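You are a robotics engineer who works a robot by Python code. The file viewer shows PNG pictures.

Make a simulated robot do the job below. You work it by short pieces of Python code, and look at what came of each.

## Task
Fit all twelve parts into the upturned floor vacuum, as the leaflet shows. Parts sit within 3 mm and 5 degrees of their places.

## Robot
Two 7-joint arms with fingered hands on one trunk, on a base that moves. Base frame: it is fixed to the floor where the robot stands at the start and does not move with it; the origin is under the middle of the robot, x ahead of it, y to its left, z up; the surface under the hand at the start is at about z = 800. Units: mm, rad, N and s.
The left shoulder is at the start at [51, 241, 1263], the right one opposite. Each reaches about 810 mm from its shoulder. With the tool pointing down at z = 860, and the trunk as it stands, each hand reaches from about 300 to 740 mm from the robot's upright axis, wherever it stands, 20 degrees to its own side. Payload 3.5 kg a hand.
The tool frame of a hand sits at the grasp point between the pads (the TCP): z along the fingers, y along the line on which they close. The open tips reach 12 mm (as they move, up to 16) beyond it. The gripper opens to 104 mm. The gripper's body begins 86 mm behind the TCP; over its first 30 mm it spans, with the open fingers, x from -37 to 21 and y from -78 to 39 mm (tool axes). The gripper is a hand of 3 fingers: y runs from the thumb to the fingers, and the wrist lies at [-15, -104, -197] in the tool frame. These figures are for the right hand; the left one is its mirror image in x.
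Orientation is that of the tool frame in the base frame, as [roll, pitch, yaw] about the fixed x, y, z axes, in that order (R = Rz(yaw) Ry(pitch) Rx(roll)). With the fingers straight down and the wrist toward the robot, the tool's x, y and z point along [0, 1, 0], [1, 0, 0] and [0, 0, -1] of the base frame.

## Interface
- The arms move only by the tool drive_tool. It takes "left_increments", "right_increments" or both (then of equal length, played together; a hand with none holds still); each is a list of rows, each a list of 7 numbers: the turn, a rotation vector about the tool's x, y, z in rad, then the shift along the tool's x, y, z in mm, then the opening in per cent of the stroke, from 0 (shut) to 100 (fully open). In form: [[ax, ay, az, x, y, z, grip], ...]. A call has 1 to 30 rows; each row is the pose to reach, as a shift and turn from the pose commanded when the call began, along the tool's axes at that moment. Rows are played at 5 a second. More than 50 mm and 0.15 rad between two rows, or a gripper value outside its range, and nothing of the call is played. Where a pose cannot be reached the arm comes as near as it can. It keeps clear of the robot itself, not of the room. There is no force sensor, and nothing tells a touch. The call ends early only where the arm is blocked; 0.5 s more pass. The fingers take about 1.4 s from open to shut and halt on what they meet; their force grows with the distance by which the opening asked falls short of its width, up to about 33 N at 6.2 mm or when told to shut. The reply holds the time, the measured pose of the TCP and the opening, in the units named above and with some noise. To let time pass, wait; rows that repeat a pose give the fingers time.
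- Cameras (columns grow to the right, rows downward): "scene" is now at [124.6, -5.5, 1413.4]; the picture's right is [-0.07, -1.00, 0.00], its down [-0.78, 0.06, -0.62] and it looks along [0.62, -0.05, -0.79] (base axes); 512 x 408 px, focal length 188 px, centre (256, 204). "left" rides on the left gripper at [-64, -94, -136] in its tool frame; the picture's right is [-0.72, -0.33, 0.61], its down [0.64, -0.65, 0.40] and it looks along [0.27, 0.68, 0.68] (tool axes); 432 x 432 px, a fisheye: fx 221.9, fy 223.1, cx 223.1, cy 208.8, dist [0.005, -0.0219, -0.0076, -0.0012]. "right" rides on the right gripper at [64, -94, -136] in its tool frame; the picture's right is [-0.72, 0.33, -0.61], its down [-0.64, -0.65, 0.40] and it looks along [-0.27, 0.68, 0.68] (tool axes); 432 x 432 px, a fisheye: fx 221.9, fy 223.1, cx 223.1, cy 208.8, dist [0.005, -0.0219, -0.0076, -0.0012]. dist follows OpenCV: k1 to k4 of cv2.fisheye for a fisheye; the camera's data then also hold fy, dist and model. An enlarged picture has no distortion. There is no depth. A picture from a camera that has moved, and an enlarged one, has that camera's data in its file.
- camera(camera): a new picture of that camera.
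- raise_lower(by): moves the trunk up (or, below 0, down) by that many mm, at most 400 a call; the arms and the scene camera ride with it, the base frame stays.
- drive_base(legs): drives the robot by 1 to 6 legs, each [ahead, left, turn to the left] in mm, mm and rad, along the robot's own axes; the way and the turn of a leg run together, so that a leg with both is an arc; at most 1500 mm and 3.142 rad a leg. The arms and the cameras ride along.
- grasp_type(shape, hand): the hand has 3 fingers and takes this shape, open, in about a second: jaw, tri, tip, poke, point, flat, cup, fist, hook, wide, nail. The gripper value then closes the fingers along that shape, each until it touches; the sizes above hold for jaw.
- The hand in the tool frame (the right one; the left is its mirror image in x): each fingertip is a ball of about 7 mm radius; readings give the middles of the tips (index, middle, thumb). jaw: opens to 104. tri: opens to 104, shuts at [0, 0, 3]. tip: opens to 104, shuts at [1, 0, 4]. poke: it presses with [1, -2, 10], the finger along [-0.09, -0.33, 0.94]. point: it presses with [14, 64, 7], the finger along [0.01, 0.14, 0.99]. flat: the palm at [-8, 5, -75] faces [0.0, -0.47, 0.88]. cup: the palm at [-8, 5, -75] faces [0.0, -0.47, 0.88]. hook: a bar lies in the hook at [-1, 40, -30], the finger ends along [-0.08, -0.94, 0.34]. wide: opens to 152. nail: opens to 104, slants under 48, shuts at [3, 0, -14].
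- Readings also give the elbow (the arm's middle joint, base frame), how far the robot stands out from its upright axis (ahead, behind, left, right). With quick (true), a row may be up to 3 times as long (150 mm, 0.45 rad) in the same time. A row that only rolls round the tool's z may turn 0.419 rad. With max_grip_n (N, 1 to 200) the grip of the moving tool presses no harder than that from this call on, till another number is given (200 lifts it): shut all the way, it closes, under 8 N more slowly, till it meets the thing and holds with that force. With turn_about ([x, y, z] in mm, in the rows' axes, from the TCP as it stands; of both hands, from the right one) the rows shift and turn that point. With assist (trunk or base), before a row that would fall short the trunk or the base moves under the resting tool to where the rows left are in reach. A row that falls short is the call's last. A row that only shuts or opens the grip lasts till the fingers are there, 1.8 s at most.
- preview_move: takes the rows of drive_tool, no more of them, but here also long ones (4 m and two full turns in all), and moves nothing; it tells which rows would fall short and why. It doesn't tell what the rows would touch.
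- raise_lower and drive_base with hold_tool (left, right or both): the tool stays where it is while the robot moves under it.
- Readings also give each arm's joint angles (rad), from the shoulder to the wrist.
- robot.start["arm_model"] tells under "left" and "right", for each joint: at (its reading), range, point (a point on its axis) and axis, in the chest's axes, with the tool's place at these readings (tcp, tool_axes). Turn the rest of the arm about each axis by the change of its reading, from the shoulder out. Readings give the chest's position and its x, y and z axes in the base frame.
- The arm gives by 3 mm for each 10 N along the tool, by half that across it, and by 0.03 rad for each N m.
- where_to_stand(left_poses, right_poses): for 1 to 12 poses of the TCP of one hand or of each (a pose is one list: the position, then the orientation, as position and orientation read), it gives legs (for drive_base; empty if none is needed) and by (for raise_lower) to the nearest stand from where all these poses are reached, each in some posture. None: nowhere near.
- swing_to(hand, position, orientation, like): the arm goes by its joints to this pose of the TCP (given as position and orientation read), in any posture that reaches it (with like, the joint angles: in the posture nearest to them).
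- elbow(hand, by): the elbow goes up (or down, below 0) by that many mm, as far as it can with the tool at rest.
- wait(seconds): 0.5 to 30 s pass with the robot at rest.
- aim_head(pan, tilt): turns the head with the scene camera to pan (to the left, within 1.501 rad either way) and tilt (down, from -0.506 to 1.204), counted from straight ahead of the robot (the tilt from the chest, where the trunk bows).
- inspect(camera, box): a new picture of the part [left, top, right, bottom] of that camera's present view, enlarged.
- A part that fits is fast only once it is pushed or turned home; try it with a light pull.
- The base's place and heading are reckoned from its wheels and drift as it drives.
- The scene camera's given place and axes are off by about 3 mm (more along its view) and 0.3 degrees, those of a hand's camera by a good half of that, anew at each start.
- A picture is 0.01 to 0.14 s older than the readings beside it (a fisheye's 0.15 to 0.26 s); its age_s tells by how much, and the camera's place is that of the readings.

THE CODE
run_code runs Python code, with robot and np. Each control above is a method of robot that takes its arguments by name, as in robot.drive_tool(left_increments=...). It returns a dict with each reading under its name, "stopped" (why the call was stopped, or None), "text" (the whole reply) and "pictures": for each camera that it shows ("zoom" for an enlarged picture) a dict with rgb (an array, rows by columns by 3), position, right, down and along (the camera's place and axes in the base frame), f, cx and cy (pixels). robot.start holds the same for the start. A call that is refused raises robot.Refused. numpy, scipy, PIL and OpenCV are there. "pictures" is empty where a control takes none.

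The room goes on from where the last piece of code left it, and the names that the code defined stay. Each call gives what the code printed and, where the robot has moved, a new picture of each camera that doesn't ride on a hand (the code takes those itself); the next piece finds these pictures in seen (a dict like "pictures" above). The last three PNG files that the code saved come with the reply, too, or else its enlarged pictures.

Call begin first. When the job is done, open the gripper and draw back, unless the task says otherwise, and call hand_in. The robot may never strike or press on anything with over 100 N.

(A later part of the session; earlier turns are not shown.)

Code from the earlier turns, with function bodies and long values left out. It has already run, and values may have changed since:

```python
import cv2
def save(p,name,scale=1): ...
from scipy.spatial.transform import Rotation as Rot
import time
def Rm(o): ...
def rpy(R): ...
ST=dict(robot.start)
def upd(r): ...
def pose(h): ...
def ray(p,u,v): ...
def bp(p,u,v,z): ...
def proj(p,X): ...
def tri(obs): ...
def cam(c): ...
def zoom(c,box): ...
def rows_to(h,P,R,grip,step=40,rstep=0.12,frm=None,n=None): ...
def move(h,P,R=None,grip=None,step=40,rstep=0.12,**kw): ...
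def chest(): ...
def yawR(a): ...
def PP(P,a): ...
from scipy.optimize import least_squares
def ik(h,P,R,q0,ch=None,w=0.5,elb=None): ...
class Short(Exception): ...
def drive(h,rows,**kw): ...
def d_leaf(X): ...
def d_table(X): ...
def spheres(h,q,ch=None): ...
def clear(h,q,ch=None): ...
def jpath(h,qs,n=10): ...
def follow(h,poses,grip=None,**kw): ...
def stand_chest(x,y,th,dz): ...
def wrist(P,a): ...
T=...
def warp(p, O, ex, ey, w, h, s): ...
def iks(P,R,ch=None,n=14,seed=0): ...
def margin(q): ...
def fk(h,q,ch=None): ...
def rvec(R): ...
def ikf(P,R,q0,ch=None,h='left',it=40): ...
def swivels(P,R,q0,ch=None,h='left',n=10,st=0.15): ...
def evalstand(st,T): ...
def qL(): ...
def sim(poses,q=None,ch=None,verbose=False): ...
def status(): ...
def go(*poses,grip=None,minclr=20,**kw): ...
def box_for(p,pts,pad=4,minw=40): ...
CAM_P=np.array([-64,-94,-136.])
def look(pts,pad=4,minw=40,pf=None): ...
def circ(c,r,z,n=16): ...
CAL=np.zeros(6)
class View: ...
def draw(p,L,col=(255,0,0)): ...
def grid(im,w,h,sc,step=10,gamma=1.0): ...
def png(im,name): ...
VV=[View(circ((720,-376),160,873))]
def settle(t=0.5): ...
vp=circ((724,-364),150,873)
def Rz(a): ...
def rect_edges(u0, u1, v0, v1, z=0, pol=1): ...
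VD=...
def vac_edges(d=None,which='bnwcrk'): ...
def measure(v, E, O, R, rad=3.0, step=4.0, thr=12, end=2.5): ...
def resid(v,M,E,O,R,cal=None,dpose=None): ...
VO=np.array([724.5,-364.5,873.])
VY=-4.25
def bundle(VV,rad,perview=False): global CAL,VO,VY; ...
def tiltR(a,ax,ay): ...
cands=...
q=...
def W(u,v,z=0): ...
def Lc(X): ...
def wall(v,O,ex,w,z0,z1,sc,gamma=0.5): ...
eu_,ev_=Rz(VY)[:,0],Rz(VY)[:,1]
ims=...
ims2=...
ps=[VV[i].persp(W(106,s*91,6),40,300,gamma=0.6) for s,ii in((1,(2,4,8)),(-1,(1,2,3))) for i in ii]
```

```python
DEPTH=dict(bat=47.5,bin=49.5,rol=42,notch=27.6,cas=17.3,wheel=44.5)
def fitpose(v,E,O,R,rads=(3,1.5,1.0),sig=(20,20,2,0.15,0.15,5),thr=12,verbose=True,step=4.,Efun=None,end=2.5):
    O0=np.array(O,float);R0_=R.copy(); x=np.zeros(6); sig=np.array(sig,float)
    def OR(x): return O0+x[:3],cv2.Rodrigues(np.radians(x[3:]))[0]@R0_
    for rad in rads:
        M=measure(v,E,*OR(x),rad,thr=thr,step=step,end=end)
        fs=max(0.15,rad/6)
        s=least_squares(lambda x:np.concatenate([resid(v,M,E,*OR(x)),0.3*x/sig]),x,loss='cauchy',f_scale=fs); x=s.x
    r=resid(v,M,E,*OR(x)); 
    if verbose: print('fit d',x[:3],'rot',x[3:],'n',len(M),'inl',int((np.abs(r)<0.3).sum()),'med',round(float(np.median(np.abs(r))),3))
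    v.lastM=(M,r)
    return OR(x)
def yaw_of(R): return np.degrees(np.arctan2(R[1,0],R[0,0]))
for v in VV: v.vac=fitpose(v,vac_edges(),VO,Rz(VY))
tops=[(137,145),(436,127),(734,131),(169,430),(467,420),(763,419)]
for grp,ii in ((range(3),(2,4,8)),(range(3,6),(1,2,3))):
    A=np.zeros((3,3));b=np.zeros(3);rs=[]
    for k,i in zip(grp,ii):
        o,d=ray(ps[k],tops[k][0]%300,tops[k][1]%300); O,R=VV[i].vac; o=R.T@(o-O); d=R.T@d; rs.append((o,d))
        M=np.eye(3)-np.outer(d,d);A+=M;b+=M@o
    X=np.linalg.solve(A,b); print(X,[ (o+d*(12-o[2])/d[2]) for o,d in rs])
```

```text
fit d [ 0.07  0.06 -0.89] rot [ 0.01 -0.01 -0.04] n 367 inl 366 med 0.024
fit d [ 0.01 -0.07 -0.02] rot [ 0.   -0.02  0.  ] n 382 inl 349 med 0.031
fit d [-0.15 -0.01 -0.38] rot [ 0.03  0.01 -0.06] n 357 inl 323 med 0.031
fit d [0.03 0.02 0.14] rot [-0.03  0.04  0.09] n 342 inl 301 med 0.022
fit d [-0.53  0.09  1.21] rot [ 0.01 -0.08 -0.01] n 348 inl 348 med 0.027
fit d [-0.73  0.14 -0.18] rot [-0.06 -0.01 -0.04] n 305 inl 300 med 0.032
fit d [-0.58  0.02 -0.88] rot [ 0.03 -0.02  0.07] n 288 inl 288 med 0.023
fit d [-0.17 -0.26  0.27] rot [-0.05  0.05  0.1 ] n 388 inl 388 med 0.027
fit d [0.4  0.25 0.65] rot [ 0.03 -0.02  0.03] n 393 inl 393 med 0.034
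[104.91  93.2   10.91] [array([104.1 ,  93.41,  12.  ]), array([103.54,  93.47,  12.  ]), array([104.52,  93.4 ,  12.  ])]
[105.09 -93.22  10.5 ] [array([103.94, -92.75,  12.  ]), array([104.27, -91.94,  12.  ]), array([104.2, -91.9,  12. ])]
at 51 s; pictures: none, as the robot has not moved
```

```python
PEG=[(105.0,93.2),(105.0,-93.2)]; PEGH=10.7
import pickle
def dump(): pickle.dump(dict(CAL=CAL,VD=VD,VO=VO,VY=VY),open('state.pkl','wb'))
dump()
print(evalstand((86,-154,-25,-70),{k:v for k,v in T.items() if k[0]!='P'}))
PT=np.array([720,-150,1000.]); 
go((PT,-50))
def turn_to(hd):
    cur=ST['robot x, y, heading'][2]; r=upd(robot.drive_base(legs=[[0,0,float(np.radians(hd)-cur)]]))
    print('base',ST['robot x, y, heading'],r['stopped']); status(); return r
turn_to(-25); upd(robot.aim_head(pan=0.6,tilt=0.9))
pf=cam('left'); save(pf,'a.png',2)
```

```text
{'bat': 70, 'cov': 131, 'wh1': 58, 'wh2': 101, 'rol': 93, 'frm': 111, 'bin': 200, 'fil': 3, 'lid': 114, 'br2': 137}
TCP [ 719.1 -150.2 1000.6] yaw -49.55 tilt [-0.15 -0.17] open 104.0 | q [-0.24  0.84  1.08  2.11  1.13 -1.69 -0.01] elb [508.3, 83.1, 1010.6] clr [181.27 155.57 177.73]
base [89.4, -149.4, -0.443] None
TCP [ 610.8  203.1 1000.8] yaw -15.8 tilt [-0.24  0.13] open 104.0 | q [-0.24  0.84  1.08  2.11  1.13 -1.69 -0.  ] elb [307.2, 276.3, 1013.9] clr [375.94 160.65 266.54]
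at 55 s; pictures: scene, a.png
```

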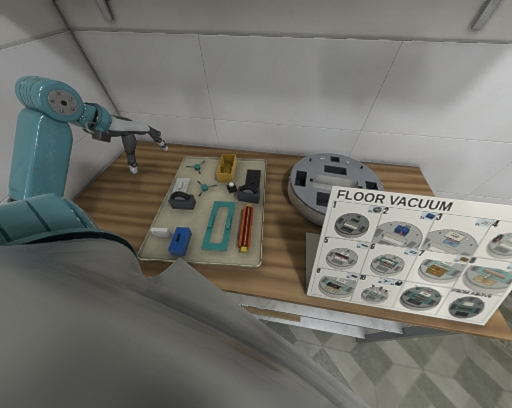

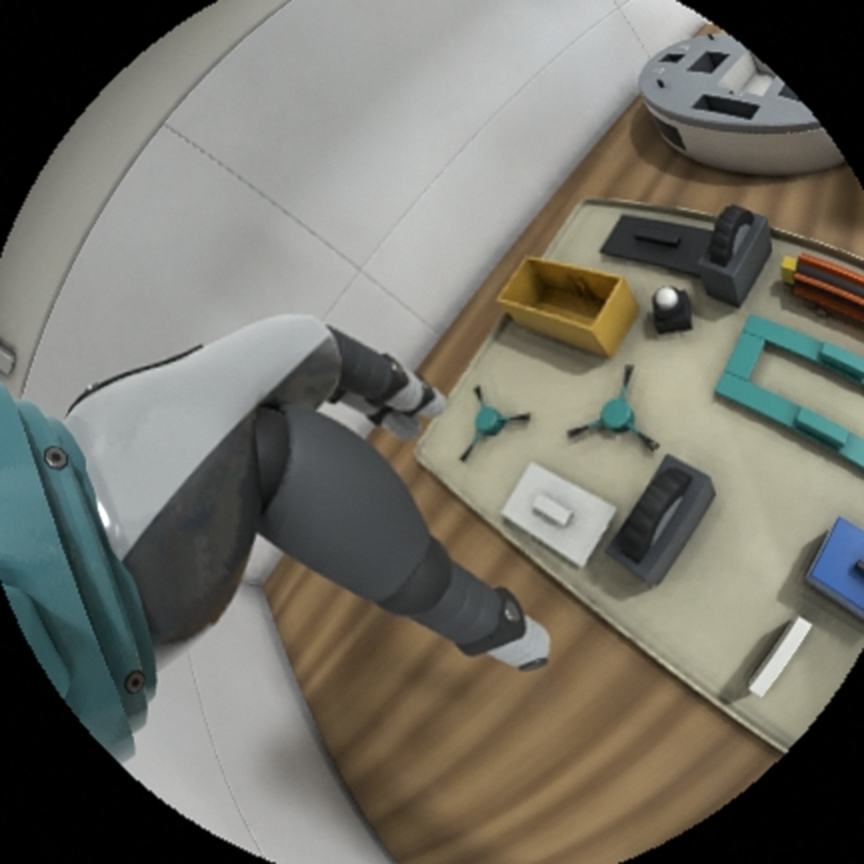

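```python
tp=np.array([[x,y,z] for x in np.linspace(400,860,8) for y in np.linspace(-130,230,7) for z in(805,860)])
TV=[View(tp,tile=90)]
for P,a in [((730,110,950),-60),((640,10,960),-15),((540,60,950),-60),((470,130,930),-85)]:
    go((P,a)); settle(); TV.append(View(tp,tile=90))
png(TV[0].persp((680,80,820),330),'a.png'); png(TV[1].persp((720,-10,820),300),'b.png'); png(TV[3].persp((500,20,820),330),'c.png')
```

```text
TCP [730.6 110.7 950.4] yaw -60.03 tilt [ 0.02 -0.16] open 104.0 | q [ 0.41  1.14  0.1   1.45  1.53 -1.39 -0.74] elb [424.0, 256.5, 1078.3] clr [376.25 137.23 173.47]
TCP [639.8  10.2 958.7] yaw -14.6 tilt [0.23 0.53] open 104.0 | q [ 0.15  1.11  0.11  2.29  0.82 -1.5   0.75] elb [393.7, 268.8, 1056.4] clr [235.84 144.72 237.67]
TCP [540.6  59.1 952.2] yaw -60.32 tilt [ 0.11 -0.31] open 104.0 | q [-0.41  0.86  0.83  2.34  1.45 -1.46 -0.36] elb [282.5, 288.7, 1023.4] clr [292.86 136.86 363.7 ]
TCP [469.5 131.6 927.9] yaw -84.79 tilt [-0.24  0.07] open 104.0 | q [-0.59  0.69  1.07  2.24  1.72 -1.72 -1.01] elb [221.3, 283.9, 1019.1] clr [345.06 115.28 416.37]
at 64 s; pictures: scene, a.png, b.png, c.png
```

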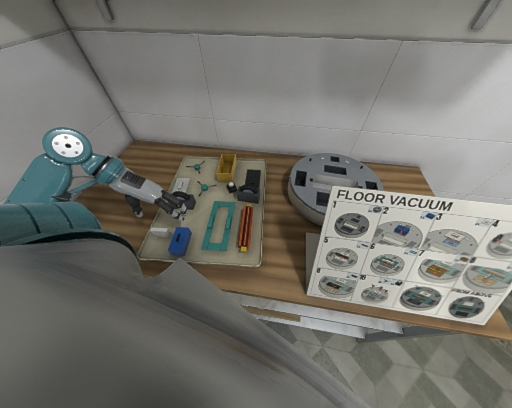

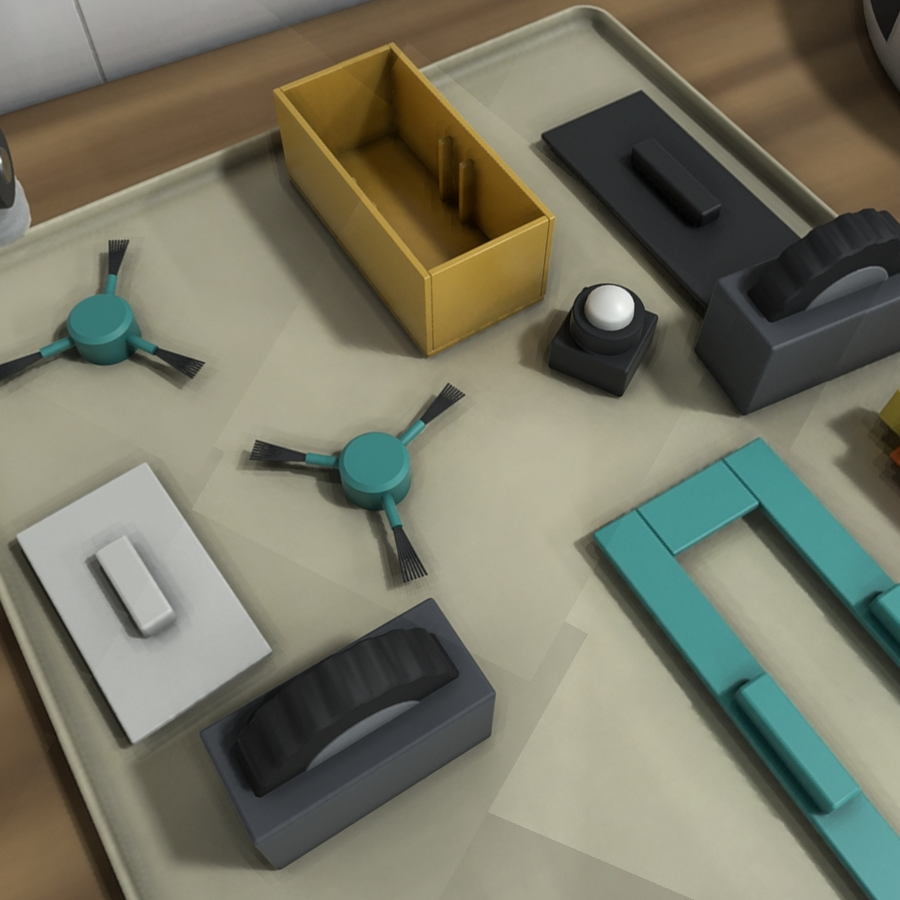

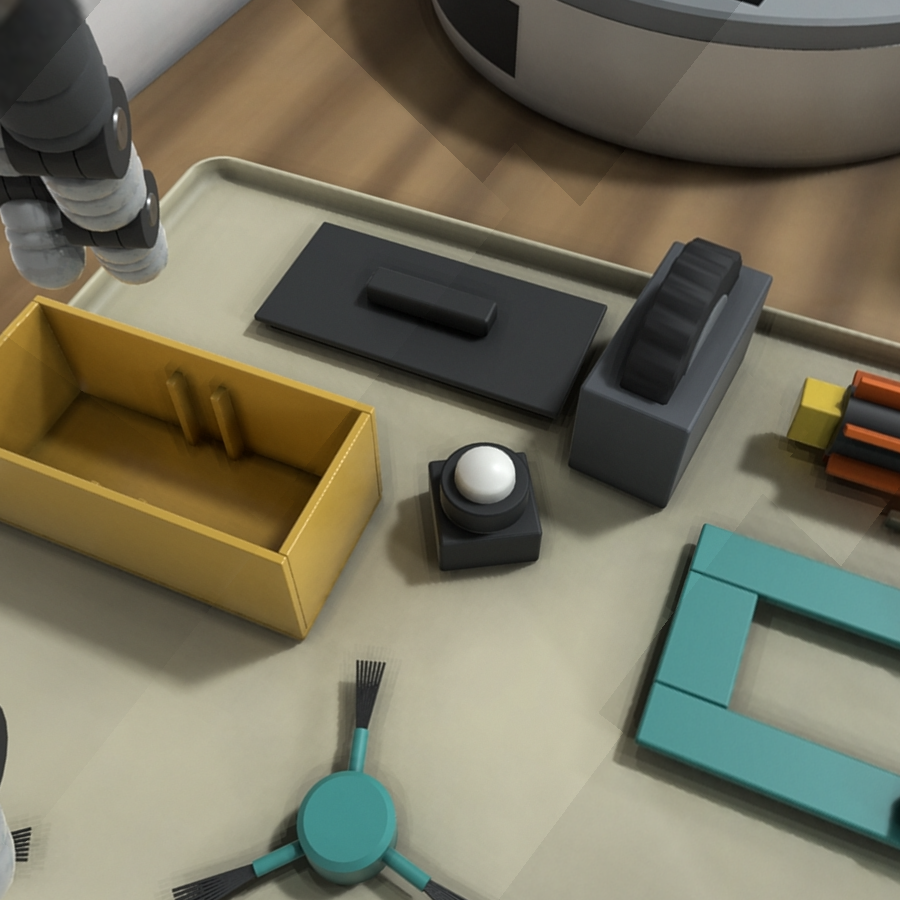

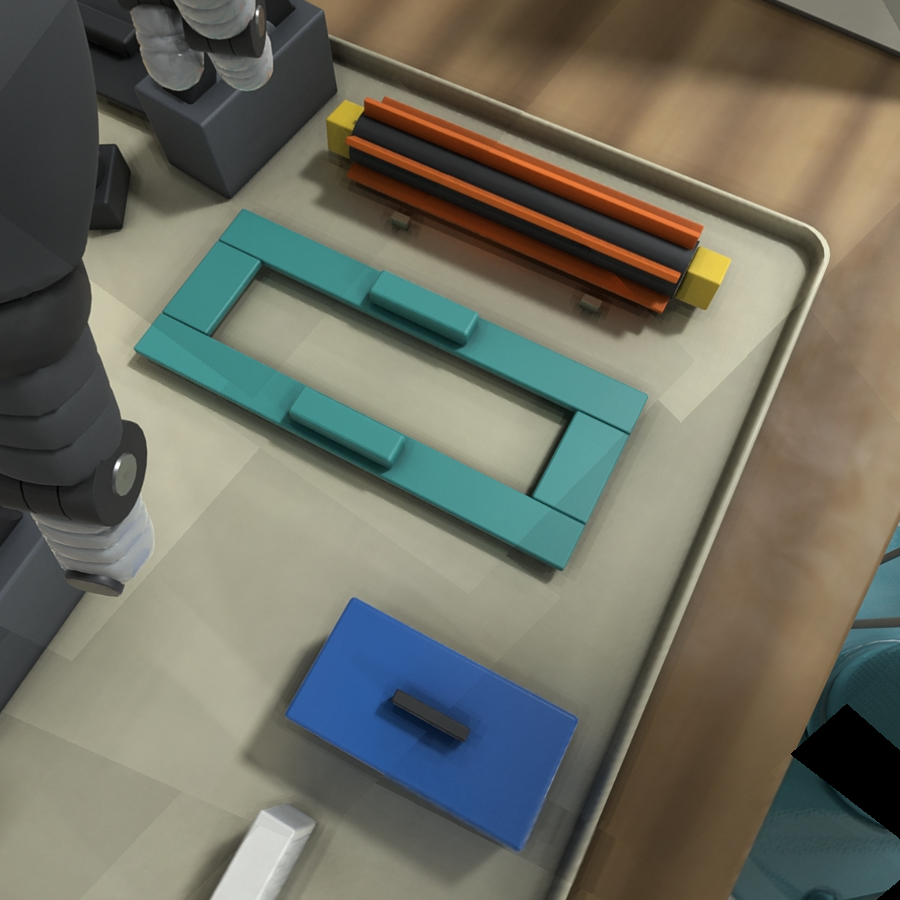

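```python
pa=TV[0].persp((680,80,820),330); pb=TV[1].persp((720,-10,820),300); pc=TV[3].persp((500,20,820),330)
for n,obs in dict(bin1=[(pa,393,43),(pb,38,296)],bin2=[(pa,555,217),(pb,374,408)],bin3=[(pa,427,273),(pb,283,560)],binbot=[(pa,429,358),(pb,302,640)],lid1=[(pa,641,91),(pb,324,222)],lid2=[(pa,541,136),(pb,255,316)],fr1=[(pa,761,437),(pb,705,524),(pc,244,208)],fr2=[(pa,594,535),(pb,637,737),(pc,135,349)],wh2=[(pa,776,347),(pb,685,428),(pc,203,131)],wh2b=[(pa,745,415),(pb,665,507),(pc,229,198)],ball=[(pa,609,306),(pb,485,474)],br1=[(pa,375,461),(pb,347,818)]).items(): print(n,*tri(obs))
def mont(ps,cols=2):
    ims=[p['rgb'] if isinstance(p,dict) else p for p in ps]
    while len(ims)%cols: ims.append(np.zeros_like(ims[0]))
    return np.vstack([np.hstack(ims[i:i+cols]) for i in range(0,len(ims),cols)])
pm=[TV[i].persp((462,135,830),170,500) for i in(0,2,3,4)]; png(mont(pm),'a.png')
pn=[TV[i].persp((530,-75,820),230,500) for i in(1,2,3,4)]; png(mont(pn),'b.png')
po=[TV[i].persp((720,170,815),220,500) for i in(0,1,2,4)]; png(mont(po),'c.png')
```

```text
bin1 [862.74  15.3  848.94] [0.75260459157333, 0.7526045915731734]
bin2 [737.6    5.83 851.22] [0.8195906638213291, 0.8195906638212777]
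bin3 [730.78  64.47 856.16] [1.225518783129747, 1.2255187831297814]
binbot [733.65  63.23 800.76] [1.041233608488165, 1.0412336084882083]
lid1 [826.51 -99.13 807.38] [0.5813194060998144, 0.5813194060996298]
lid2 [820.83 -39.85 807.97] [0.3409578597647254, 0.34095785976467063]
fr1 [635.27 -27.4  814.21] [1.0037338674252918, 1.3469970544963963, 0.6441659157120234]
fr2 [629.03  49.39 813.87] [0.7525230421049628, 0.573386015232565, 0.3517954766280708]
wh2 [651.2  -34.49 845.78] [1.922705401745031, 0.4478093920581959, 1.6146618460459699]
wh2b [649.3  -32.04 807.25] [1.208600630947654, 1.1110976327471223, 0.5126667121881228]
ball [701.63   1.21 834.27] [0.8968348688346233, 0.8968348688346145]
br1 [689.09 106.88 818.4 ] [0.7139828387698733, 0.7139828387698728]
at 64 s; pictures: a.png, b.png, c.png
```

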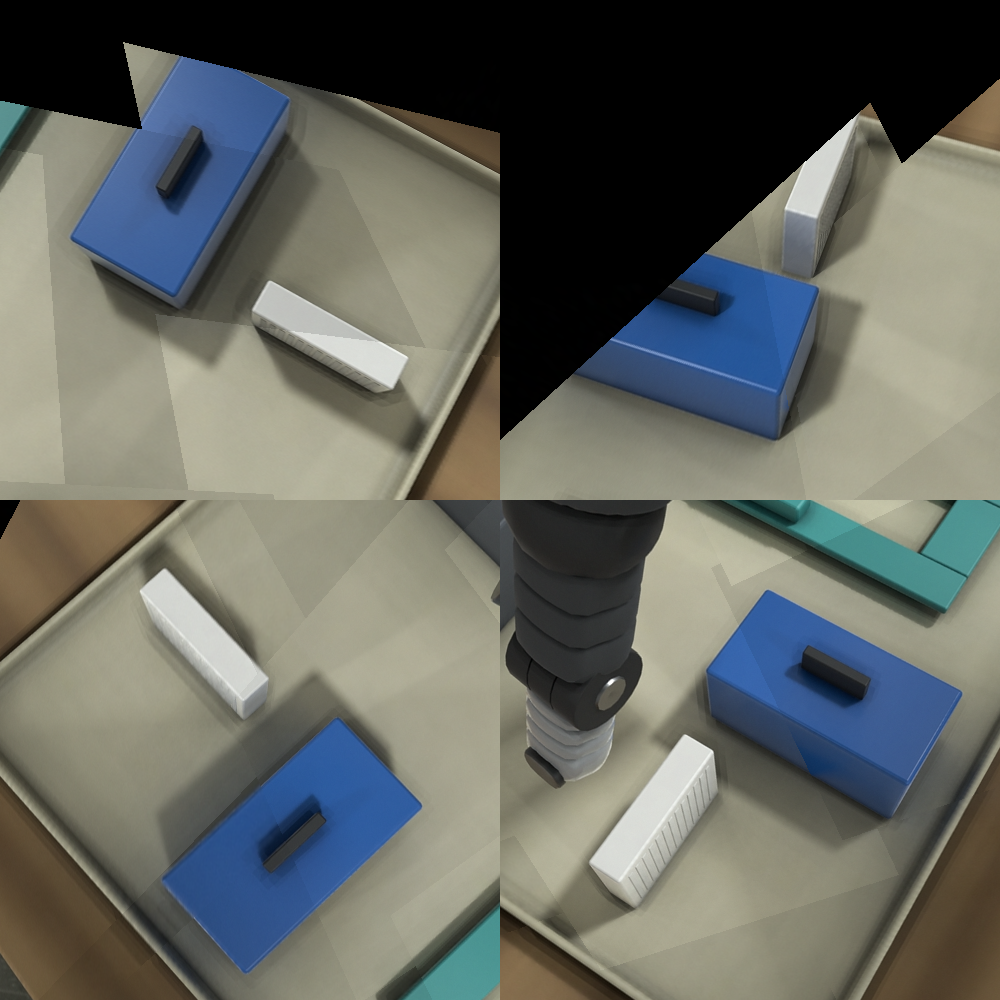

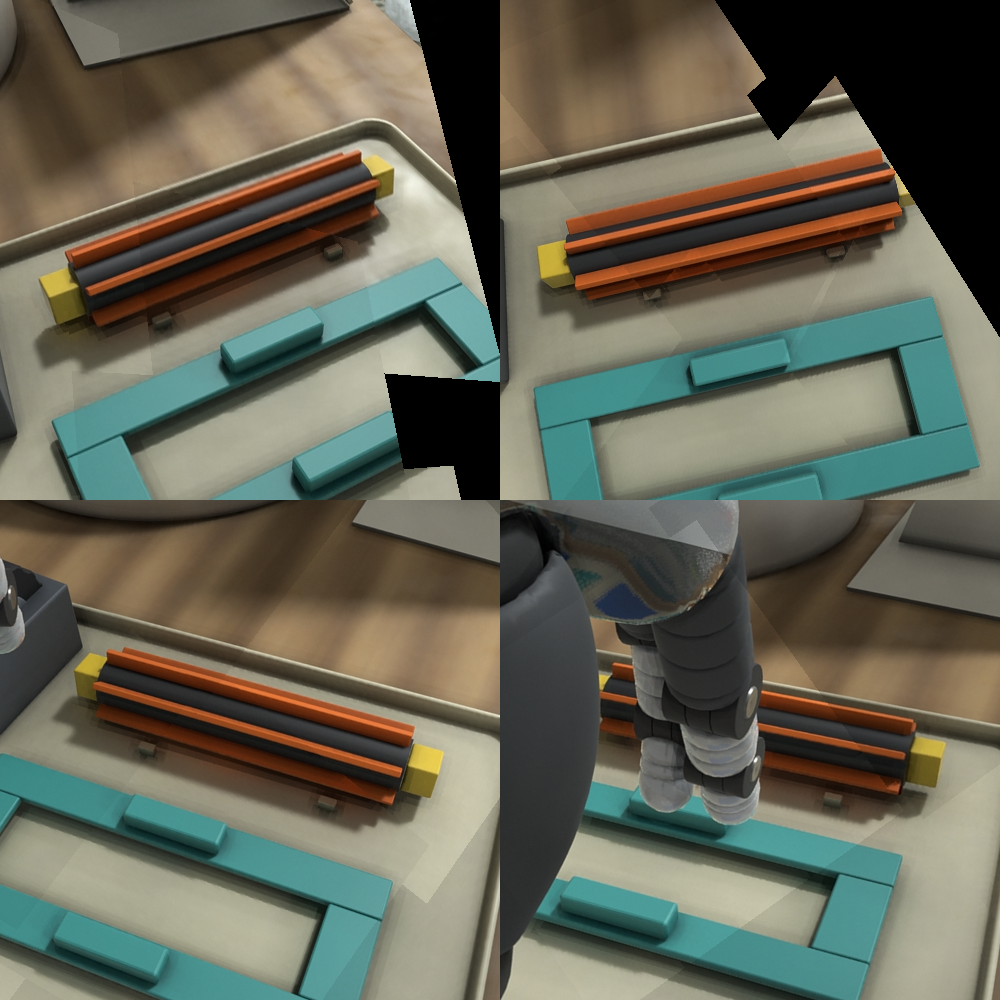

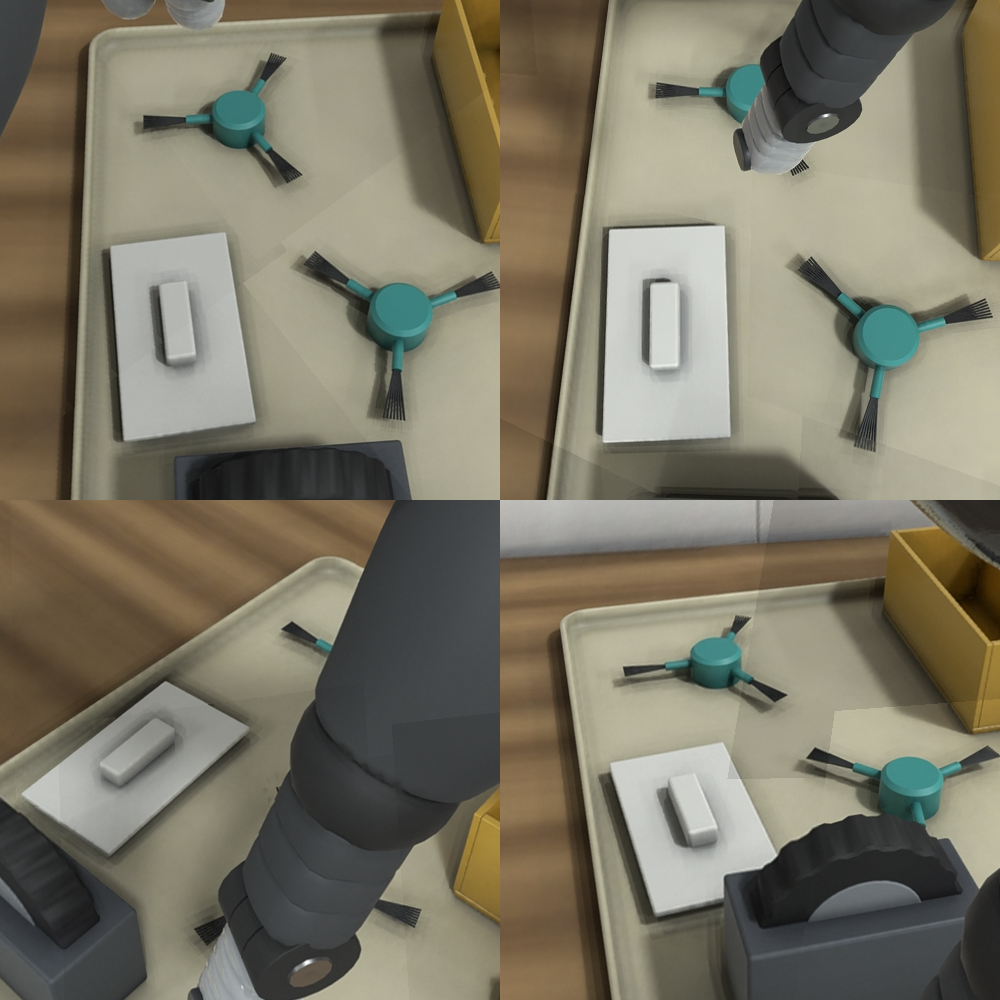

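```python
def t2(obs): return tri([(p,u%500,v%500) for p,u,v in obs])[0]
print('bat',t2([(pm[3],767,590),(pm[2],422,805),(pm[1],779,392),(pm[0],71,238)]),t2([(pm[3],706,668),(pm[2],339,717),(pm[1],819,287),(pm[0],177,293)]),t2([(pm[3],907,783),(pm[2],163,880),(pm[0],290,97)]),t2([(pm[3],963,690),(pm[2],245,973)]))
print('bath',t2([(pm[3],806,652),(pm[2],322,817),(pm[0],163,192)]),t2([(pm[3],867,683),(pm[2],268,866),(pm[0],197,129)]))
print('fil',t2([(pm[3],687,735),(pm[0],253,312),(pm[2],268,677)]),t2([(pm[3],714,751),(pm[0],270,281),(pm[2],243,698)]),t2([(pm[3],618,881),(pm[0],408,357),(pm[2],141,591)]))
print('cov',t2([(po[0],110,246),(po[2],166,681),(po[3],611,762)]),t2([(po[0],225,233),(po[2],248,727),(po[3],724,743)]),t2([(po[0],124,440),(po[2],23,793),(po[3],660,913)]))
print('covh',t2([(po[0],173,283),(po[2],163,722),(po[3],682,775)]),t2([(po[0],181,357),(po[2],111,769),(po[3],704,830)]))
print('wh1',[bp(pa,u,v,846) for u,v in((200,733),(431,598),(495,692),(256,840))])
print('wh2',[bp(pb,u,v,846) for u,v in((579,389),(685,428),(773,276),(675,242))])
print('frm',[bp(pc,u,v,813) for u,v in((244,208),(135,349),(648,396),(562,568))])
print('frmh',t2([(pn[0],228,348),(pn[1],691,367),(pn[2],131,804)]),t2([(pn[0],315,313),(pn[1],786,348),(pn[2],222,833)]))
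print('lid',[bp(pb,u,v,808) for u,v in((324,222),(255,316),(607,305),(557,414))],[bp(pb,u,v,818) for u,v in((372,277),(493,308))])
print('rol',t2([(pn[0],39,278),(pn[2],83,657),(pn[1],538,246)]),t2([(pn[0],49,297),(pn[2],76,673),(pn[1],540,273)]),t2([(pn[0],392,170),(pn[2],437,774),(pn[3],941,761)]))
print('cas',[bp(pb,u,v,821) for u,v in((429,463),(527,453),(541,532),(438,541))])
print('br2',t2([(po[0],238,113),(po[3],716,652)]),'br1',t2([(po[0],401,310),(po[1],887,335),(po[3],911,775)]))
```

```text
bat [493.62  85.52 840.51] [490.01 124.4  841.19] [413.   117.68 841.31] [416.34  78.94 842.35]
bath [464.81 102.56 848.52] [441.92 100.65 850.57]
fil [479.58 148.43 842.34] [468.55 147.66 843.79] [464.24 197.5  843.13]
cov [721.97 231.45 814.07] [729.03 181.07 814.32] [632.42 216.69 813.49]
covh [697.34 201.87 823.48] [664.48 196.42 821.53]
wh1 [array([613.82, 194.42, 846.  ]), array([620.91, 116.8 , 846.  ]), array([585.85, 113.32, 846.  ]), array([579.28, 190.74, 846.  ])]
wh2 [array([686.3 , -33.15, 846.  ]), array([651.53, -33.96, 846.  ]), array([ 646.93, -110.66,  846.  ]), array([ 682.77, -111.22,  846.  ])]
frm [array([636.84, -28.51, 813.  ]), array([630.05,  49.21, 813.  ]), array([449.37, -42.89, 813.  ]), array([443.67,  33.97, 813.  ])]
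frmh [562.5  -25.48 822.6 ] [520.61 -28.42 822.34]
lid [array([825.62, -97.79, 808.  ]), array([820.58, -39.42, 808.  ]), array([ 702.14, -108.07,  808.  ]), array([697.47, -49.57, 808.  ])] [array([785.47, -70.26, 818.  ]), array([736.9 , -77.08, 818.  ])]
rol [624.05 -86.82 829.85] [622.83 -75.6  829.19] [447.01 -91.3  828.44]
cas [array([723.33,  -1.48, 821.  ]), array([696.49, -20.1 , 821.  ]), array([679.73,   5.51, 821.  ]), array([706.76,  23.34, 821.  ])]
br2 [795.66 176.55 820.22] br1 [688.51 107.36 818.76]
at 64 s; pictures: none, as the robot has not moved
```

```python
def box_edges(hu,hv,z0,z1,c=(0,0),camL=None,bottom=True,vert=True,inner=True):
    # visible edges of a box as seen from camL (in the part's frame)
    lo=np.array([c[0]-hu,c[1]-hv,z0]); hi=np.array([c[0]+hu,c[1]+hv,z1]); E=[]
    def vis(ax,s): return (camL[ax]>hi[ax]) if s>0 else (camL[ax]<lo[ax])
    for ax in range(3):
        a1,a2=[k for k in range(3) if k!=ax]
        for s1 in(-1,1):
            for s2 in(-1,1):
                v1,v2=vis(a1,s1),vis(a2,s2)
                if not(v1 or v2): continue
                if v1 and v2 and not inner: continue
                if ax==2 and not vert: continue
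                if a2==2 and s2<0 and not bottom: continue
                p=np.zeros(3); p[a1]=hi[a1] if s1>0 else lo[a1]; p[a2]=hi[a2] if s2>0 else lo[a2]
                a=p.copy();b=p.copy();a[ax]=lo[ax];b[ax]=hi[ax]
                n=np.cross(b-a,camL-(a+b)/2); n/=np.linalg.norm(n); out=np.zeros(3); out[a1]=s1; out[a2]=s2
                if n@out<0: n=-n
                E.append((a,b,n,0))
    return E
# part: x,y,ztop,yaw,hu,hv,height
PB=dict(bat=[453.3,101.6,841.3,5,38.7,19.5,37],fil=[471.8,173.2,843,5,5.5,25,39],cov=[680.7,199,814,9,45.3,25.4,2.5],wh1=[600,153.8,846,5.5,17.5,39,42],wh2=[666.9,-72.3,846,-2.5,17.6,38.6,42],frm=[540,3,813,4.6,93.8,38.7,3],lid=[761.5,-73.7,808,4.7,62,29.4,2.5],bin=[796,40,852,4.5,61,29,48],cas=[701.6,1.8,821,34,16.3,15.6,17])
def pedges(k,x,v,camL=None):
    O=np.array(x[:3]);R=Rz(x[3]); 
    if camL is None: camL=R.T@(v.frame()[0]-O)
    thin=x[6]<5
    return box_edges(x[4],x[5],-x[6],0,camL=camL,bottom=not thin,vert=not thin),O,R
DP=np.zeros((len(TV),6))
def trayfit(rad):
    global DP
    ks=list(PB); data=[]
    for k in ks:
        for j,v in enumerate(TV):
            E,O,R=pedges(k,PB[k],v); camL=R.T@(v.frame()[0]-O)
            M=measure(v,E,O-DP[j,:3],R,rad,thr=7,step=4)
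            if len(M)>5: data.append((k,j,camL,M,E))
    def f(x,split=False):
        P=dict(zip(ks,x[:7*len(ks)].reshape(-1,7))); dp=x[7*len(ks):].reshape(-1,6); r=[]
        for k,j,camL,M,E0 in data:
            old=np.array(PB[k]); sc=P[k][4:7]/old[4:7]
            E=[(e[0]*sc,e[1]*sc,e[2],0) for e in E0]
            r.append(resid(TV[j],M,E,P[k][:3],Rz(P[k][3]),dpose=dp[j]*[1,1,1,.01745,.01745,.01745]))
        if split: return r
        return np.concatenate(r+[(dp/[.5,.5,.7,.04,.04,.05]).ravel()*0.5,0.02*(x[:7*len(ks)]-np.concatenate([PB[k] for k in ks]))])
    s=least_squares(f,np.concatenate([np.concatenate([PB[k] for k in ks]),DP.ravel()]),loss='cauchy',f_scale=max(0.25,rad/6),max_nfev=25)
    rr=f(s.x,True)
    for i,k in enumerate(ks): PB[k]=s.x[7*i:7*i+7].tolist()
    DP=s.x[7*len(ks):].reshape(-1,6); return data,rr
t0=time.time()
for rad in(3,1.8,1.2): data,rr=trayfit(rad)
for k in PB: print(k,np.array(PB[k]),'bottom',round(PB[k][2]-PB[k][6],1),[ (j,len(r),round(float(np.median(abs(r))),2)) for (kk,j,*_),r in zip(data,rr) if kk==k])
print(DP,time.time()-t0)
```

```text
bat [580.41 109.34 938.31   5.19   0.18   0.09   0.16] bottom 938.2 [(0, 20, 0.01), (2, 14, 0.0), (3, 25, 0.0), (4, 27, 0.0)]
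fil [580.49 109.65 938.32   5.25   0.03   0.11   0.16] bottom 938.2 [(0, 14, 0.0), (2, 8, 0.01), (3, 16, 0.0), (4, 18, 0.0)]
cov [581.43 109.78 938.19   9.26   0.21   0.12   2.5 ] bottom 935.7 [(0, 16, 0.0), (1, 16, 0.0), (2, 16, 0.0), (3, 14, 0.0), (4, 14, 0.0)]
wh1 [581.06 109.57 938.35   4.9    0.08   0.18   0.21] bottom 938.1 [(0, 22, 0.0), (1, 21, 0.0), (2, 21, 0.0), (3, 19, 0.0), (4, 16, 0.0)]
wh2 [581.36 108.56 938.36  -1.96   0.09   0.18   0.2 ] bottom 938.2 [(0, 21, 0.0), (1, 19, 0.0), (2, 21, 0.0), (3, 22, 0.0)]
frm [580.79 108.9  938.21   4.63   0.42   0.17   3.  ] bottom 935.2 [(0, 18, 0.0), (1, 20, 0.0), (2, 30, 0.0), (3, 27, 0.0), (4, 16, 0.0)]
lid [581.78 108.57 938.18   4.2    0.29   0.15   2.5 ] bottom 935.7 [(0, 17, 0.0), (1, 22, 0.0), (2, 19, 0.0), (3, 12, 0.01), (4, 9, 0.01)]
bin [581.94 109.06 938.37   4.89   0.27   0.12   0.23] bottom 938.1 [(0, 39, 0.0), (1, 34, 0.0), (2, 26, 0.0), (3, 12, 0.0), (4, 37, 0.01)]
cas [581.51 108.88 938.25  33.85   0.07   0.07   4.82] bottom 933.4 [(0, 8, 0.0), (1, 7, 0.01), (2, 8, 0.0)]
[[  71.44  -57.69 -194.72    0.     -0.     -0.  ]
 [ -50.26  -49.51 -144.17   -0.     -0.      0.  ]
 [  43.94  136.57 -151.64    0.      0.      0.  ]
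 [ 138.11   -0.01 -145.28   -0.      0.     -0.  ]
 [ 180.33 -106.01 -122.96   -0.     -0.      0.  ]] 23.004764318466187
at 64 s; pictures: none, as the robot has not moved
```

```python
def rob(r,fs): return np.sign(r)*fs*np.sqrt(np.log1p((r/fs)**2))
def fitpose(v,E,O,R,rads=(3,1.5,1.0),sig=(20,20,2,0.15,0.15,5),thr=12,verbose=True,step=4.,end=2.5):
    O0=np.array(O,float);R0_=R.copy(); x=np.zeros(6); sig=np.array(sig,float)
    def OR(x): return O0+x[:3],cv2.Rodrigues(np.radians(x[3:]))[0]@R0_
    for rad in rads:
        M=measure(v,E,*OR(x),rad,thr=thr,step=step,end=end)
        fs=max(0.15,rad/6)
        s=least_squares(lambda x:np.concatenate([rob(resid(v,M,E,*OR(x)),fs),0.3*x/sig]),x); x=s.x
    r=resid(v,M,E,*OR(x)); 
    if verbose: print('fit d',x[:3],'rot',x[3:],'n',len(M),'inl',int((np.abs(r)<0.3).sum()),'med',round(float(np.median(np.abs(r))),3))
    v.lastM=(M,r)
    return OR(x)
PB=dict(bat=[453.3,101.6,841.3,5,38.7,19.5,37],fil=[471.8,173.2,843,5,5.5,25,39],cov=[680.7,199,814,9,45.3,25.4,2.5],wh1=[600,153.8,846,5.5,17.5,39,42],wh2=[666.9,-72.3,846,-2.5,17.6,38.6,42],frm=[540,3,813,4.6,93.8,38.7,3],lid=[761.5,-73.7,808,4.7,62,29.4,2.5],bin=[796,40,852,4.5,61,29,48],cas=[701.6,1.8,821,34,16.3,15.6,17])
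DP=np.zeros((len(TV),6))
def trayfit(rad):
    global DP
    ks=list(PB); data=[]
    for k in ks:
        for j,v in enumerate(TV):
            E,O,R=pedges(k,PB[k],v)
            M=measure(v,E,O-DP[j,:3],R,rad,thr=7,step=4)
            if len(M)>5: data.append((k,j,None,M,E))
    x0=np.concatenate([np.concatenate([PB[k] for k in ks]),DP.ravel()]); fs=max(0.25,rad/6)
    def f(x,split=False):
        P=dict(zip(ks,x[:7*len(ks)].reshape(-1,7))); dp=x[7*len(ks):].reshape(-1,6); r=[]
        for k,j,camL,M,E0 in data:
            old=np.array(PB[k]); sc=P[k][4:7]/old[4:7]
            E=[(e[0]*sc,e[1]*sc,e[2],0) for e in E0]
            r.append(resid(TV[j],M,E,P[k][:3],Rz(P[k][3]),dpose=dp[j]*[1,1,1,.01745,.01745,.01745]))
        if split: return r
        return np.concatenate([rob(np.concatenate(r),fs),(dp/[.5,.5,.7,.04,.04,.05]).ravel()*0.7,0.1*(x-x0)[:7*len(ks)]])
    s=least_squares(f,x0,max_nfev=15)
    rr=f(s.x,True)
    for i,k in enumerate(ks): PB[k]=s.x[7*i:7*i+7].tolist()
    DP=s.x[7*len(ks):].reshape(-1,6); return data,rr
for rad in(2.5,1.6,1.2): data,rr=trayfit(rad)
for k in PB: print(k,np.array(PB[k]),'bottom',round(PB[k][2]-PB[k][6],1),[ (j,len(r),round(float(np.median(abs(r))),2)) for (kk,j,*_),r in zip(data,rr) if kk==k])
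print(DP)
def lines(E,O,R): return [(O+R@np.array(e[0],float),O+R@np.array(e[1],float)) for e in E]
def allL(j): return [(lines(pedges(k,PB[k],TV[j])[0],np.array(PB[k][:3])-DP[j,:3],Rz(PB[k][3])),(255,0,0)) for k in PB]
png(TV[0].persp((690,80,820),340,1000,lines=allL(0)),'a.png'); png(TV[4].persp((480,100,820),230,1000,lines=allL(4)),'b.png'); png(TV[2].persp((740,-30,820),220,1000,lines=allL(2)),'c.png')
```

```text
bat [453.35 101.66 840.03   5.09  39.29  20.    34.73] bottom 805.3 [(0, 91, 0.19), (2, 69, 0.06), (3, 56, 0.15), (4, 107, 0.18)]
fil [472.12 173.37 842.05   4.91   5.81  25.44  36.81] bottom 805.2 [(0, 58, 0.11), (2, 53, 0.17), (3, 67, 0.08), (4, 67, 0.07)]
cov [681.32 200.   813.36   9.21  45.75  25.92   2.5 ] bottom 810.9 [(0, 68, 0.04), (1, 68, 0.04), (2, 68, 0.18), (3, 54, 0.05), (4, 58, 0.05)]
wh1 [598.96 154.65 849.26   5.05  17.87  38.9   44.33] bottom 804.9 [(0, 94, 0.11), (1, 89, 0.26), (2, 110, 0.33), (3, 64, 0.31), (4, 74, 0.16)]
wh2 [665.63 -71.22 849.34  -2.17  17.97  38.85  43.46] bottom 805.9 [(0, 92, 0.21), (1, 107, 0.17), (2, 79, 0.1), (3, 94, 0.14), (4, 6, 0.5)]
frm [539.09   3.55 814.48   4.62  93.63  38.54   3.  ] bottom 811.5 [(0, 68, 0.12), (1, 99, 0.06), (2, 130, 0.15), (3, 107, 0.07), (4, 77, 0.13)]
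lid [758.58 -69.72 813.23   4.63  61.26  29.97   2.5 ] bottom 810.7 [(0, 71, 0.08), (1, 86, 0.06), (2, 69, 0.03), (3, 20, 0.23), (4, 13, 0.63)]
bin [795.39  40.5  854.35   5.03  59.65  27.74  52.45] bottom 801.9 [(0, 151, 0.1), (1, 138, 0.08), (2, 115, 0.16), (3, 41, 0.06), (4, 122, 0.3)]
cas [700.73   1.85 824.07  34.16  16.03  16.    18.33] bottom 805.7 [(0, 48, 0.44), (1, 53, 0.24), (2, 57, 0.26), (3, 24, 0.16)]
[[ 0.11  0.29 -0.2   0.03  0.    0.05]
 [-0.21 -0.72  0.32 -0.04  0.01 -0.01]
 [-0.34 -0.14  0.36  0.01  0.01  0.01]
 [-0.32 -0.08 -0.58 -0.   -0.   -0.02]
 [ 0.76  0.65  0.09 -0.01 -0.02  0.03]]
at 64 s; pictures: a.png, b.png, c.png
```

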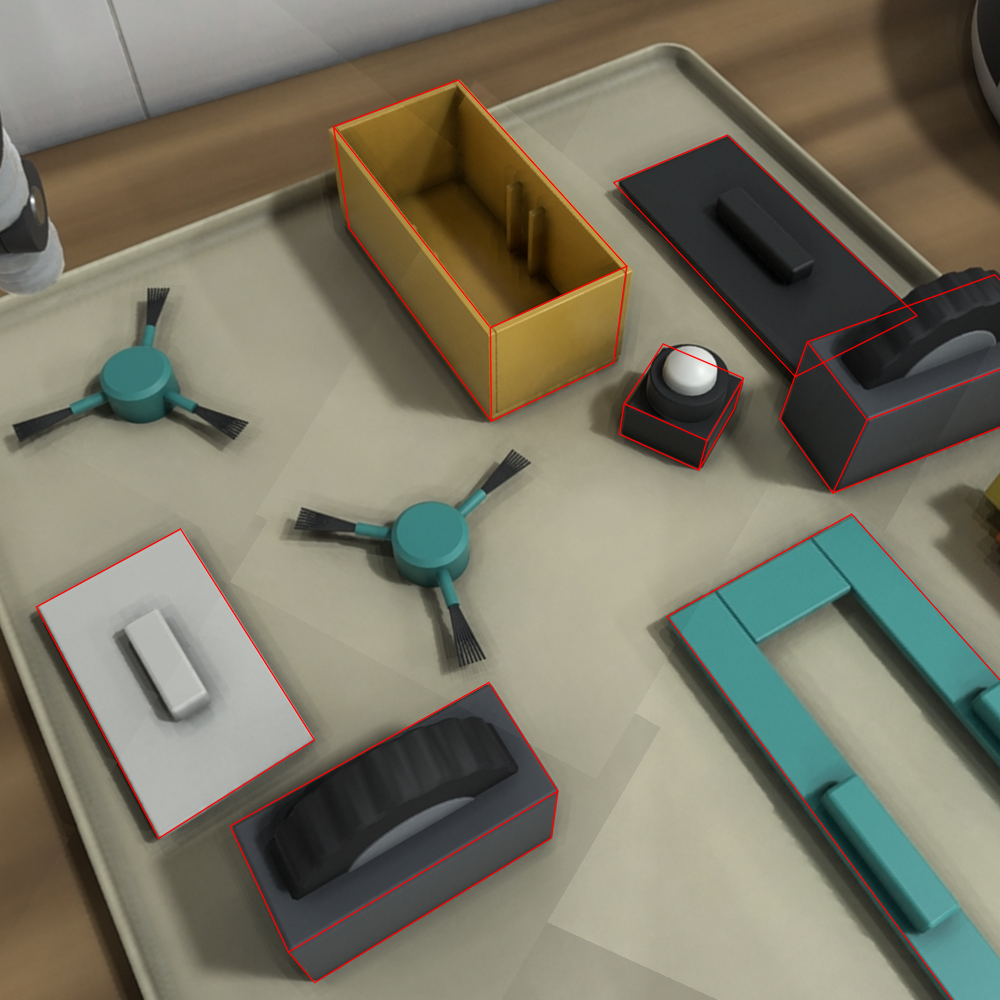

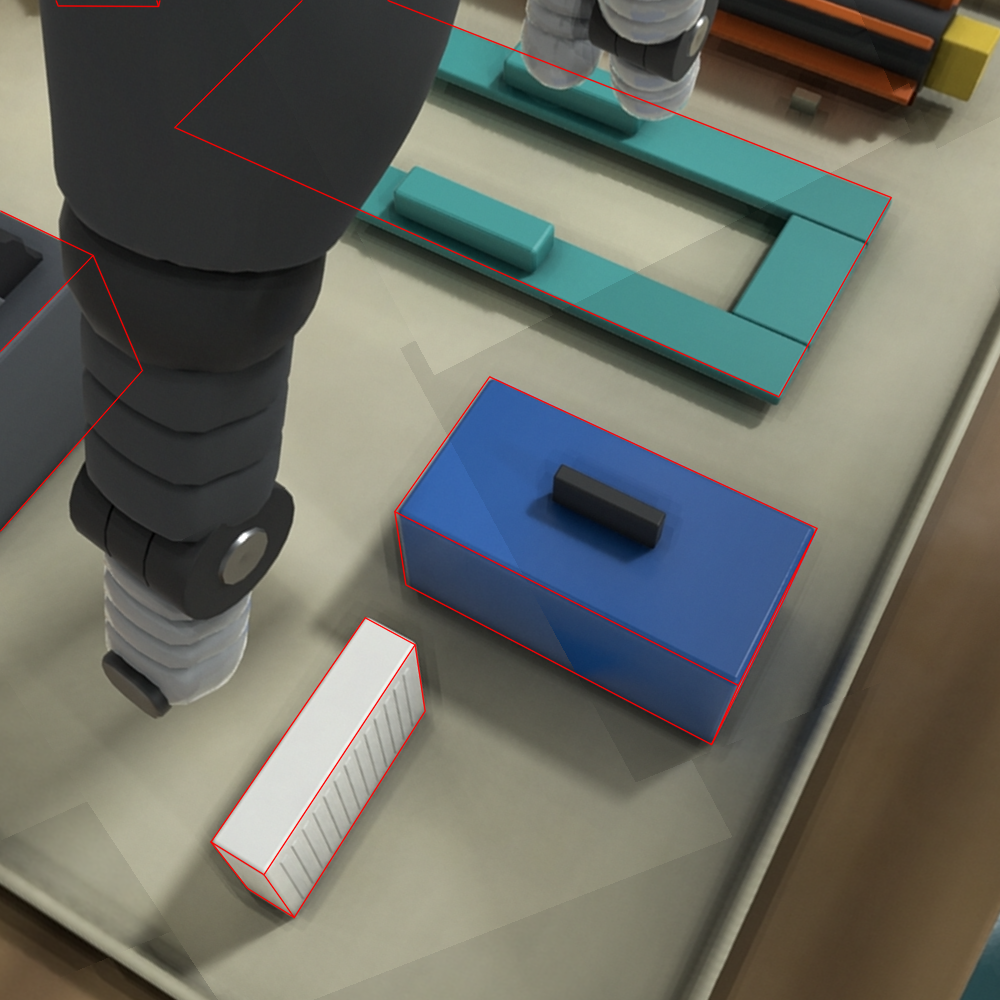

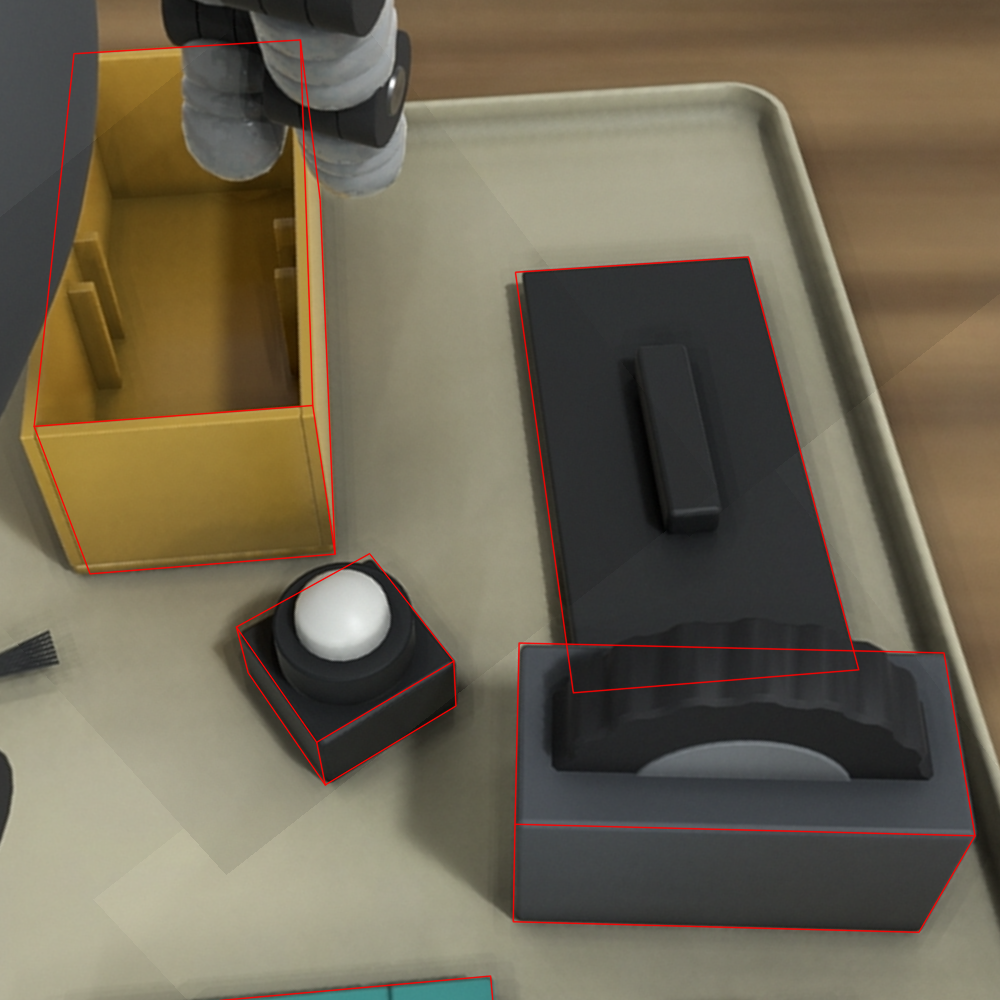

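```python
HB=dict(bat=[12.,2.,9.],cov=[18.,5.5,9.],lid=[23.5,5.5,9.])
def hfit(k,c,dims,views):
    x=np.array(dims,float); O=np.array(PB[k][:3]);R=Rz(PB[k][3])
    for rad in(2,1.2,0.8):
        D=[]
        for j in views:
            v=TV[j]; E=box_edges(x[0],x[1],0,x[2],camL=R.T@(v.frame()[0]-O)-[*c,0],bottom=False,inner=False)
            D.append((j,measure(v,E,O+R@[*c,0]-DP[j,:3],R,rad,thr=5,step=2,end=1.5),E))
        x0=x.copy()
        s=least_squares(lambda y:np.concatenate([rob(resid(TV[j],M,[(e[0]*y/x0,e[1]*y/x0,e[2],0) for e in E],O+R@[*c,0]-DP[j,:3],R),0.2) for j,M,E in D]),x); x=s.x
    return x
for k in HB: HB[k]=hfit(k,(0,0),HB[k],range(5)); print(k,HB[k])
HB['frm']=hfit('frm',(0,29),[22,5.5,9],range(5)); print(HB['frm'])
def hl(k,j,c=(0,0)):
    O=np.array(PB[k][:3])-DP[j,:3];R=Rz(PB[k][3]); x=HB[k]
    return [(lines(box_edges(x[0],x[1],0,x[2],c=c,camL=R.T@(TV[j].frame()[0]-O)),O,R),(255,0,0))]
ps=[TV[j].persp(np.array(PB[k][:3])+Rz(PB[k][3])@[*c,4],w,500,lines=hl(k,j,c),gamma=.7) for k,j,c,w in(('bat',4,(0,0),40),('cov',2,(0,0),60),('lid',1,(0,0),70),('frm',4,(0,29),70))]
png(mont(ps),'a.png')
go(((470,130,950),-85),grip=0); settle(); print(ST['left_fingertips'],ST['left_opening'])
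def handview(w=110,size=500,off=(0,0,-10),**kw):
    p,R=pose('left'); X=p+R@np.array(off,float); v=View(np.array([X+R@np.array(d)*w*0.35 for d in([1,1,1],[-1,-1,-1],[1,-1,1],[-1,1,-1],[1,1,-1],[-1,-1,1])]),tile=90); return v,v.persp(X,w,size,**kw)
ims=[handview()[1]]
for sh in('tri','tip','nail'):
    upd(robot.grasp_type(shape=sh,hand='left')); print(sh,'open',ST['left_fingertips'],ST['left_opening'])
    drive('left',[[0,0,0,0,0,0,0]]); settle(); print(sh,ST['left_fingertips'],ST['left_opening']); ims.append(handview()[1])
png(mont(ims),'b.png'); png(ims[0],'c.png')
```

```text
bat [11.81  2.   10.25]
cov [17.92  6.19  8.18]
lid [24.1   6.86  8.59]
[21.77  6.09  7.35]
TCP [469.1 129.2 950.5] yaw -84.79 tilt [-0.24  0.07] open 90.4 | q [-0.62  0.73  1.12  2.25  1.78 -1.71 -0.96] elb [226.2, 294.9, 1030.1] clr [342.65 136.61 415.46]
[[-6.6, 39.6, 3.4], [10.8, 42.1, 4.4], [0.1, -42.9, 3.6]] 68.9
tri open [[-9.0, 55.8, 4.4], [8.8, 53.1, 6.0], [-0.5, -56.9, 2.7]] 97.4
tri [[-7.3, 47.4, 6.1], [8.1, 3.5, 4.9], [-0.9, -4.5, 3.3]] 20.5
tip open [[0.4, 57.9, 2.7], [8.5, -4.3, -45.9], [0.1, -55.3, 2.6]] 99.3
tip [[-2.1, 1.0, 2.9], [8.7, -4.6, -51.8], [3.5, -5.3, 2.3]] 0.0
nail open [[-0.2, 51.6, 4.4], [8.4, -3.3, -49.3], [1.2, -52.6, 4.0]] 93.4
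nail [[-5.3, 2.4, -14.2], [8.6, -3.8, -52.3], [-1.6, -6.0, -15.2]] 0.2
at 90 s; pictures: scene, a.png, b.png, c.png
```

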